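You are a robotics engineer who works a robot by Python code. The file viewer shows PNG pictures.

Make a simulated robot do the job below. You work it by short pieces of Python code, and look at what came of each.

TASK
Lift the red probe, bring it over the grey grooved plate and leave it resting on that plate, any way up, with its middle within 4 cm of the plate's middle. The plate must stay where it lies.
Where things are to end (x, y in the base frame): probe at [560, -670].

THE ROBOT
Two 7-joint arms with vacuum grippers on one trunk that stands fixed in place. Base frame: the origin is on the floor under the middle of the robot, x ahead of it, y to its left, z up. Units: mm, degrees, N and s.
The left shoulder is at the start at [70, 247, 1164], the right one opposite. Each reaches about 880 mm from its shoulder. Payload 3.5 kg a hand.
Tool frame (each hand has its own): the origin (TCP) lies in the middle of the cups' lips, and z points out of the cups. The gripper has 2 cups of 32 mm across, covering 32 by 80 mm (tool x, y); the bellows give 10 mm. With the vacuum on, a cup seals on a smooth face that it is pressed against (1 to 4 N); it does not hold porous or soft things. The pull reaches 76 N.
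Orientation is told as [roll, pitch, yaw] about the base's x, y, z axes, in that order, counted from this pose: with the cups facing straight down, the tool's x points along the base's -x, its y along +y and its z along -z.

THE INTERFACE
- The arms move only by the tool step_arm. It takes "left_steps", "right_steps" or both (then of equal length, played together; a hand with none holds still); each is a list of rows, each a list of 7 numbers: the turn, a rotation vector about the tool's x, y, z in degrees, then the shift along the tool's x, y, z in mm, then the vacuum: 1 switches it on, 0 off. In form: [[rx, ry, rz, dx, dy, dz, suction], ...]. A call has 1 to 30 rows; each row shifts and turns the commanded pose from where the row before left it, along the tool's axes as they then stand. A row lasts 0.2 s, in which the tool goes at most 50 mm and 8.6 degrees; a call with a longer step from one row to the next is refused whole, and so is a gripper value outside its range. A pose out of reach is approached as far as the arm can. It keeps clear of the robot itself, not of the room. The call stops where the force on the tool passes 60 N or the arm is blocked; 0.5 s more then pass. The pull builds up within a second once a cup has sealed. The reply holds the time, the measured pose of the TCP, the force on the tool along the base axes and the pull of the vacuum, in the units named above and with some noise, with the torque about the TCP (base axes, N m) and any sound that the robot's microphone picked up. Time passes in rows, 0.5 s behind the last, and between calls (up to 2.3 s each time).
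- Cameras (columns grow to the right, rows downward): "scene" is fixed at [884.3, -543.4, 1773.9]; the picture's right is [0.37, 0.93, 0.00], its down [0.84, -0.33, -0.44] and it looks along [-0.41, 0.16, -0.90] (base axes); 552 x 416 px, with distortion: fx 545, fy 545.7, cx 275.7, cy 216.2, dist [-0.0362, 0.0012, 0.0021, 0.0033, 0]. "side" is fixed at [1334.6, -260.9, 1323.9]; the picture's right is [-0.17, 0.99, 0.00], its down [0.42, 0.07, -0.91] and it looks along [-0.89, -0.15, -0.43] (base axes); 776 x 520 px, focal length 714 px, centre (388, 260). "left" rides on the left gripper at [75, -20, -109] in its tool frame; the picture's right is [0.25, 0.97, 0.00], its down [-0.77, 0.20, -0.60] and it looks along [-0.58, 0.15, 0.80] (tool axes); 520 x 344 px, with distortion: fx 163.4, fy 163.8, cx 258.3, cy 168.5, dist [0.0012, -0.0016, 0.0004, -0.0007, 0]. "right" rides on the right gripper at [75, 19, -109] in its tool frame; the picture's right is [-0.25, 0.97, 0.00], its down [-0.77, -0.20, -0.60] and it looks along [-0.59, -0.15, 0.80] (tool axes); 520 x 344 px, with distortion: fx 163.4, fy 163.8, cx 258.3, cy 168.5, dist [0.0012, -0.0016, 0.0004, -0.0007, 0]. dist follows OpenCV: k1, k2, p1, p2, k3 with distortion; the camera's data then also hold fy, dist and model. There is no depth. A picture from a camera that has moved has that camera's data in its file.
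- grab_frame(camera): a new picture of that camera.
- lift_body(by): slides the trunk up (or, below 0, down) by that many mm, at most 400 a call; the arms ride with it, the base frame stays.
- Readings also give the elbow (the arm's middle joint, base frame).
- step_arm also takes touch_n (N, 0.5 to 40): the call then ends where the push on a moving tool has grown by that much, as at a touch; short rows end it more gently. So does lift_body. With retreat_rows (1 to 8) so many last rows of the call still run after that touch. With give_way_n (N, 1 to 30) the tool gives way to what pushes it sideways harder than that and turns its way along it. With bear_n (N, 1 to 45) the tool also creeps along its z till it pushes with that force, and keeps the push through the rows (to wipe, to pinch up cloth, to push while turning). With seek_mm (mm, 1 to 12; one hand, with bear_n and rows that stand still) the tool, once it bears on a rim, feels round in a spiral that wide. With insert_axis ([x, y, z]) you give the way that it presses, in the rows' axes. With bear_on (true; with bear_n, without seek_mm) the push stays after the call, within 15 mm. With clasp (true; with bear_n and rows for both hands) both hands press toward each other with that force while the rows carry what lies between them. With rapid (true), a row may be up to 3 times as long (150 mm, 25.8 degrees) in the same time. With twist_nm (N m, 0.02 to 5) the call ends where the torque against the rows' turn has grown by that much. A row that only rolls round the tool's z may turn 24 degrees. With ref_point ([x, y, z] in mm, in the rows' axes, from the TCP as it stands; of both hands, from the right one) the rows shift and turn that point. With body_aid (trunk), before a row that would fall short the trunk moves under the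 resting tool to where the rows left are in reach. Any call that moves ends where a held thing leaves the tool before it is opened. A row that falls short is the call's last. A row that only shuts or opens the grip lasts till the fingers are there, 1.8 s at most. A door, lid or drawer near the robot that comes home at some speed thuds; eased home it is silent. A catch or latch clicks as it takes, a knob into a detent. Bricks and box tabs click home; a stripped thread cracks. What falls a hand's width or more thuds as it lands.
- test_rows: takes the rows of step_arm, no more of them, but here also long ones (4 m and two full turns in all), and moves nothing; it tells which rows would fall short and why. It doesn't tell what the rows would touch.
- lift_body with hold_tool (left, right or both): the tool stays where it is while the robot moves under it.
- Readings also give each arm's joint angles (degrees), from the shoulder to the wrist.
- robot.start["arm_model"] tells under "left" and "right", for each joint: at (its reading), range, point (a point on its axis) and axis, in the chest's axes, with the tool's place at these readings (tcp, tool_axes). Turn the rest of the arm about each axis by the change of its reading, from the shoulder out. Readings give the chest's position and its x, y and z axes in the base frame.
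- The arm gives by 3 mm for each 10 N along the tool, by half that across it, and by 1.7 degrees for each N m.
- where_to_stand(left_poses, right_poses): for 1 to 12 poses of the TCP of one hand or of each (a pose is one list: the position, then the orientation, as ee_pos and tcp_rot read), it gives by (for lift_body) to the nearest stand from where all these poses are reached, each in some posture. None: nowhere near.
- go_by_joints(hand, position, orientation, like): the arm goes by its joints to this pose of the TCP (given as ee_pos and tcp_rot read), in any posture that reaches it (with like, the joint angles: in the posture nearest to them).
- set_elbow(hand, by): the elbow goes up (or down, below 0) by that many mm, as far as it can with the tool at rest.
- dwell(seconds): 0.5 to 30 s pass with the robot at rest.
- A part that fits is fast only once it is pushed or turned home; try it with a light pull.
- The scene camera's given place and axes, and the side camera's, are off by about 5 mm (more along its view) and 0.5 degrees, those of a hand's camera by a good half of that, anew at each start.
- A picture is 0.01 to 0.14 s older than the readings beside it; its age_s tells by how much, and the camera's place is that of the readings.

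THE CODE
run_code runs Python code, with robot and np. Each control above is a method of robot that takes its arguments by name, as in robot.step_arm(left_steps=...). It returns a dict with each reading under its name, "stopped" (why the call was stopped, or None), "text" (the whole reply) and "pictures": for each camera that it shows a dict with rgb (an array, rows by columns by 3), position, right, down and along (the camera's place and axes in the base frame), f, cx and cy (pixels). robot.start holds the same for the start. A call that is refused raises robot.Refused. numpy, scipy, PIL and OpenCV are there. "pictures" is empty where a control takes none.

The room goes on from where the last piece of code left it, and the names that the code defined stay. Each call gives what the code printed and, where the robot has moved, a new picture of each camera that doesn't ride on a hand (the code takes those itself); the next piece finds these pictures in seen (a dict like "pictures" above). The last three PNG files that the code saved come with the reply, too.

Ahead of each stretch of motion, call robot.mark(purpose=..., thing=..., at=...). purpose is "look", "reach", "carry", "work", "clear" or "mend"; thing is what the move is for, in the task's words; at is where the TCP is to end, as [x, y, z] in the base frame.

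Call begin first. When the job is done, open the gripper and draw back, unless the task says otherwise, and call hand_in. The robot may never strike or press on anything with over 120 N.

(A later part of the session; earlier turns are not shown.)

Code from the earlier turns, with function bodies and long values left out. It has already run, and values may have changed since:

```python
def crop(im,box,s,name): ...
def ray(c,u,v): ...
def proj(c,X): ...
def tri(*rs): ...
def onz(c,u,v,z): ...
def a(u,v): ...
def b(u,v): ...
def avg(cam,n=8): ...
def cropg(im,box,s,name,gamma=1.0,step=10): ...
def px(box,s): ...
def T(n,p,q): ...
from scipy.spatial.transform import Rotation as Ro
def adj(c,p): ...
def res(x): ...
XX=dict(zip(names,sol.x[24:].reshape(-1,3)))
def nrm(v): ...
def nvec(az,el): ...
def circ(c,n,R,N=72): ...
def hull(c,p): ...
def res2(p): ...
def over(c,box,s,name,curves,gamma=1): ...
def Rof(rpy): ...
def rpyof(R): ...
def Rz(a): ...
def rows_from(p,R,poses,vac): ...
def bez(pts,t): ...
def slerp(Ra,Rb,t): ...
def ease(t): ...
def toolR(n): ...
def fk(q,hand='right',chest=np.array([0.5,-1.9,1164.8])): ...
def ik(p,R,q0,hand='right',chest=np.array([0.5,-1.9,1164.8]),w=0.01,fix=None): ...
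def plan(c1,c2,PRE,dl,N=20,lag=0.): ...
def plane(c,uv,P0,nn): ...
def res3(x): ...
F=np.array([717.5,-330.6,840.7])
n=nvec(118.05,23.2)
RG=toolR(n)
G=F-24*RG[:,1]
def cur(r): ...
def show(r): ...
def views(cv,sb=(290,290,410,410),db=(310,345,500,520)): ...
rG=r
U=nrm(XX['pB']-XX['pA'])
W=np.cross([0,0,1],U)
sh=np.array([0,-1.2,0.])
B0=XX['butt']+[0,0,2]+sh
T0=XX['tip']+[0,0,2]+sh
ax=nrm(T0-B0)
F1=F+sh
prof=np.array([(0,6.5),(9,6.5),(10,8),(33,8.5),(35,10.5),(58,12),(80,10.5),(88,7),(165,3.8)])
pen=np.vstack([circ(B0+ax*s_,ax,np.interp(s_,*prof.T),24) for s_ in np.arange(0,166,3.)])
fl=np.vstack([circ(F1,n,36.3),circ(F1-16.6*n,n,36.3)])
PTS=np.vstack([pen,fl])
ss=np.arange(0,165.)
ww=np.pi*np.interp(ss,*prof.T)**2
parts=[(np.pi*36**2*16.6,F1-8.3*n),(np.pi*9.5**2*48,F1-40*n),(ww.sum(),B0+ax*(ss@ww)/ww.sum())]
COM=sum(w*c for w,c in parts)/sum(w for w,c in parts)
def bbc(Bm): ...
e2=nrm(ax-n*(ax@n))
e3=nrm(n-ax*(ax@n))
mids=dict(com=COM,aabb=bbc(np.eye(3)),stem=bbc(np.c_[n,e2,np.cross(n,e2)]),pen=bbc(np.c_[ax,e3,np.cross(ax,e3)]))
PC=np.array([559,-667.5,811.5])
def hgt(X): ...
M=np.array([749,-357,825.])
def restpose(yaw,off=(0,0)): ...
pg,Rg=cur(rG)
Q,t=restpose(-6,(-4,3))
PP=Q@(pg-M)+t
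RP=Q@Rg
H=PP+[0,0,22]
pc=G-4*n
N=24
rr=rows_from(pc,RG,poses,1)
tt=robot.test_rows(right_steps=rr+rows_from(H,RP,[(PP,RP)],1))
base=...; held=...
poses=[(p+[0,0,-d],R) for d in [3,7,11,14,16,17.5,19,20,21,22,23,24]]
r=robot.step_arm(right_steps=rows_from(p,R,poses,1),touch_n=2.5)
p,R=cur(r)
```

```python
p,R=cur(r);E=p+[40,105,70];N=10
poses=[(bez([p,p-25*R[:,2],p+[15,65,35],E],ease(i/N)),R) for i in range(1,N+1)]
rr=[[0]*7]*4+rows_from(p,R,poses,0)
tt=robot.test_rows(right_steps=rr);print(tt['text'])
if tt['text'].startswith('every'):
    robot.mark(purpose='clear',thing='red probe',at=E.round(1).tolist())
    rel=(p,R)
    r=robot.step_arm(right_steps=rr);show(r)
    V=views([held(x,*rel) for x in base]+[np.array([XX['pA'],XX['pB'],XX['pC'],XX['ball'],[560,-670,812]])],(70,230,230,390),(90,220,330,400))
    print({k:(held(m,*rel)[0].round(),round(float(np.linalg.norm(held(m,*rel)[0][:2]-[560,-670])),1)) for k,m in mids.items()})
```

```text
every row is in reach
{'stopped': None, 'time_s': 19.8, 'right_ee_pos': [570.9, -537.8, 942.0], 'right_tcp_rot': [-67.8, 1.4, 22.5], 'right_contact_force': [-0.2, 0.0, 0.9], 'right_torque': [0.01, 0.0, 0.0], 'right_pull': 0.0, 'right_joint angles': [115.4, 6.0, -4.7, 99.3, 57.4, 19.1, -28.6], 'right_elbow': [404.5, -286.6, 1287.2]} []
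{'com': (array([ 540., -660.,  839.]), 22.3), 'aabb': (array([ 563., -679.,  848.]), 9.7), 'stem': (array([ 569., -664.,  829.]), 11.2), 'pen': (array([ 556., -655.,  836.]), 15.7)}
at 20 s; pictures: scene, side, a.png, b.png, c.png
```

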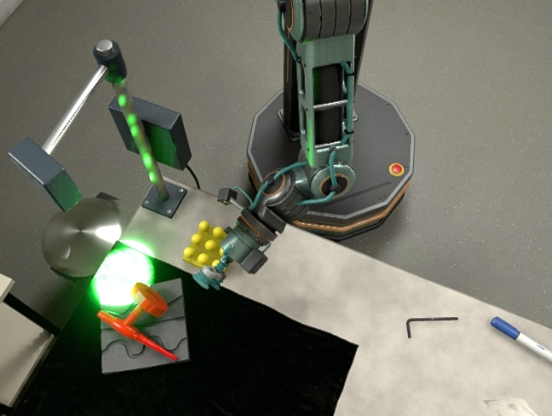

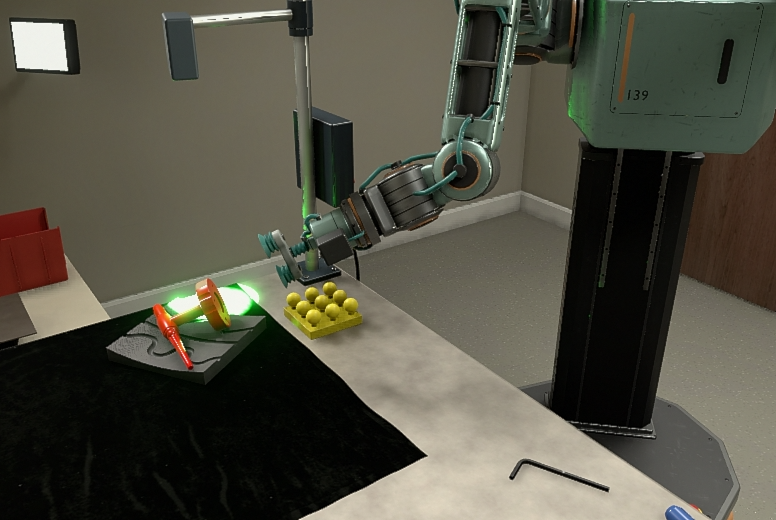

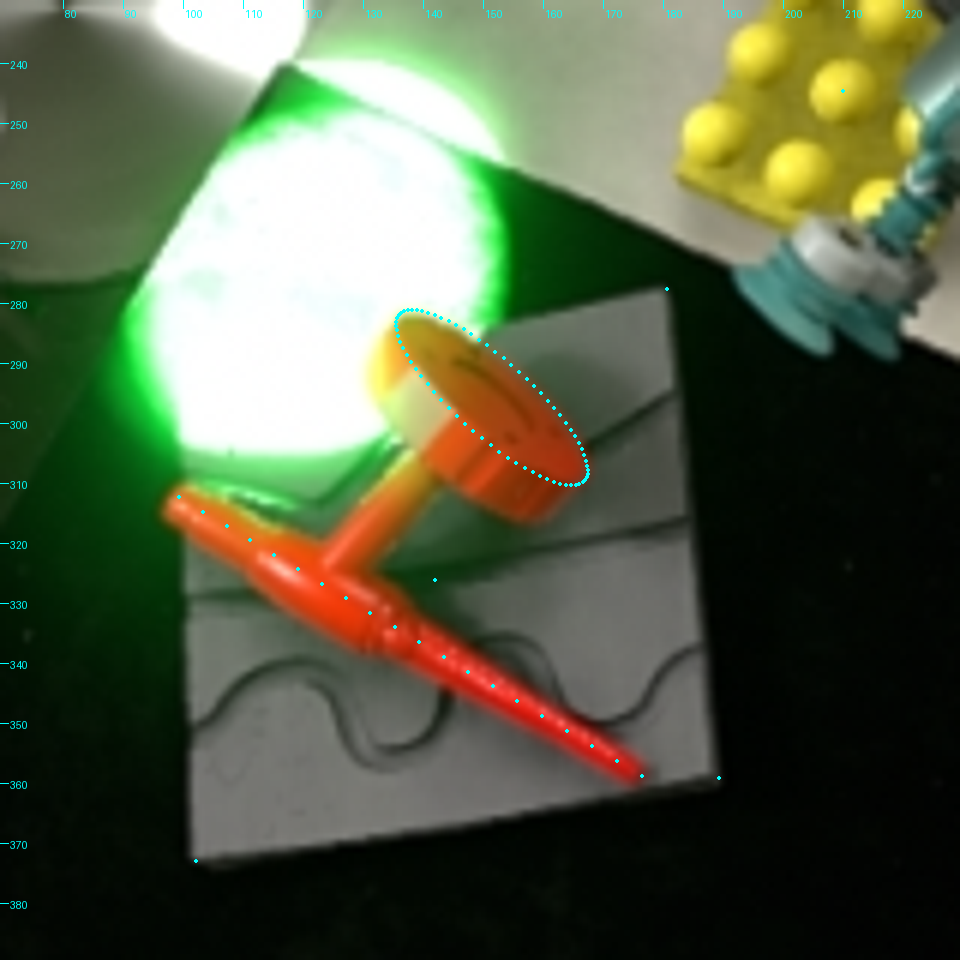

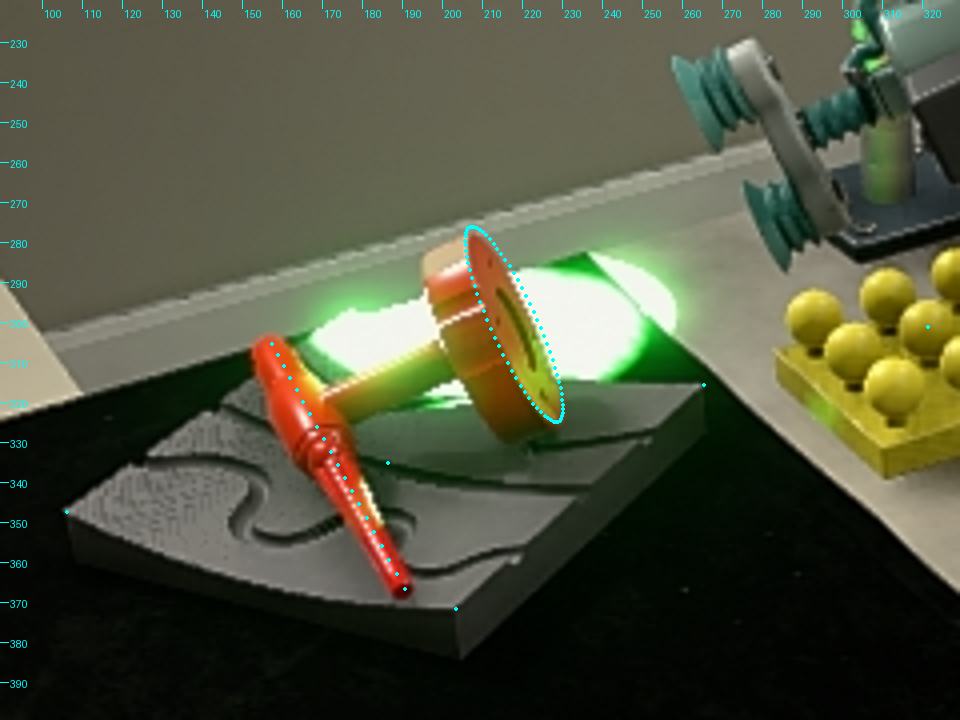

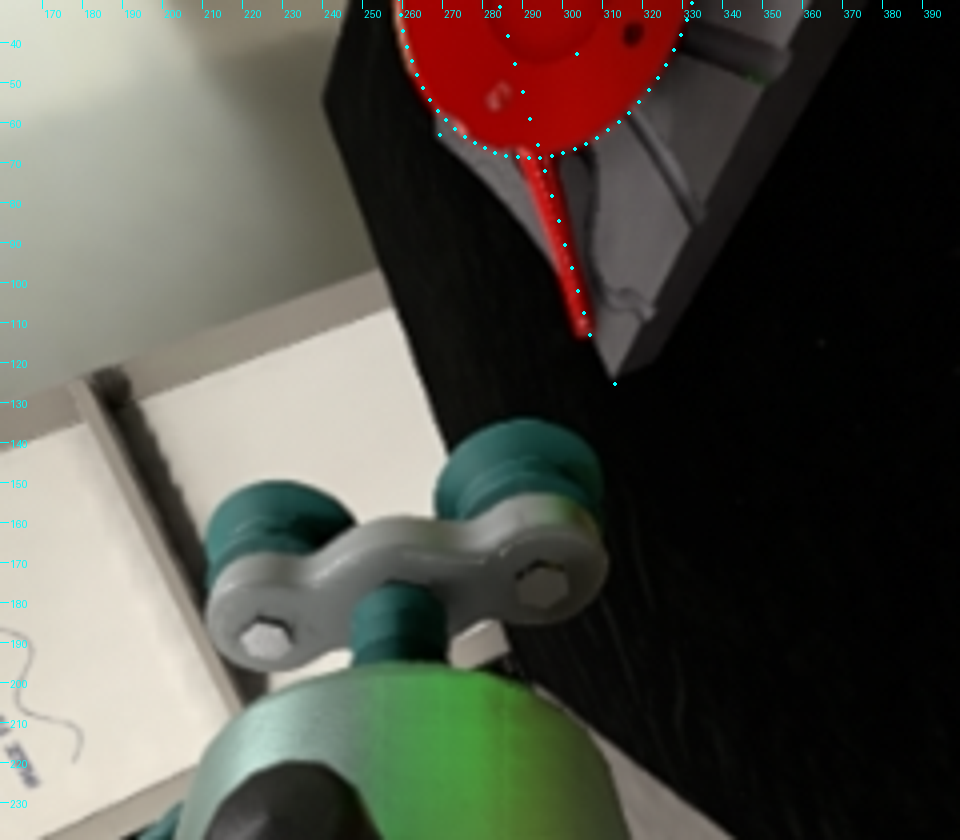

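Request:
hand_in()

```text
Handed in.
```

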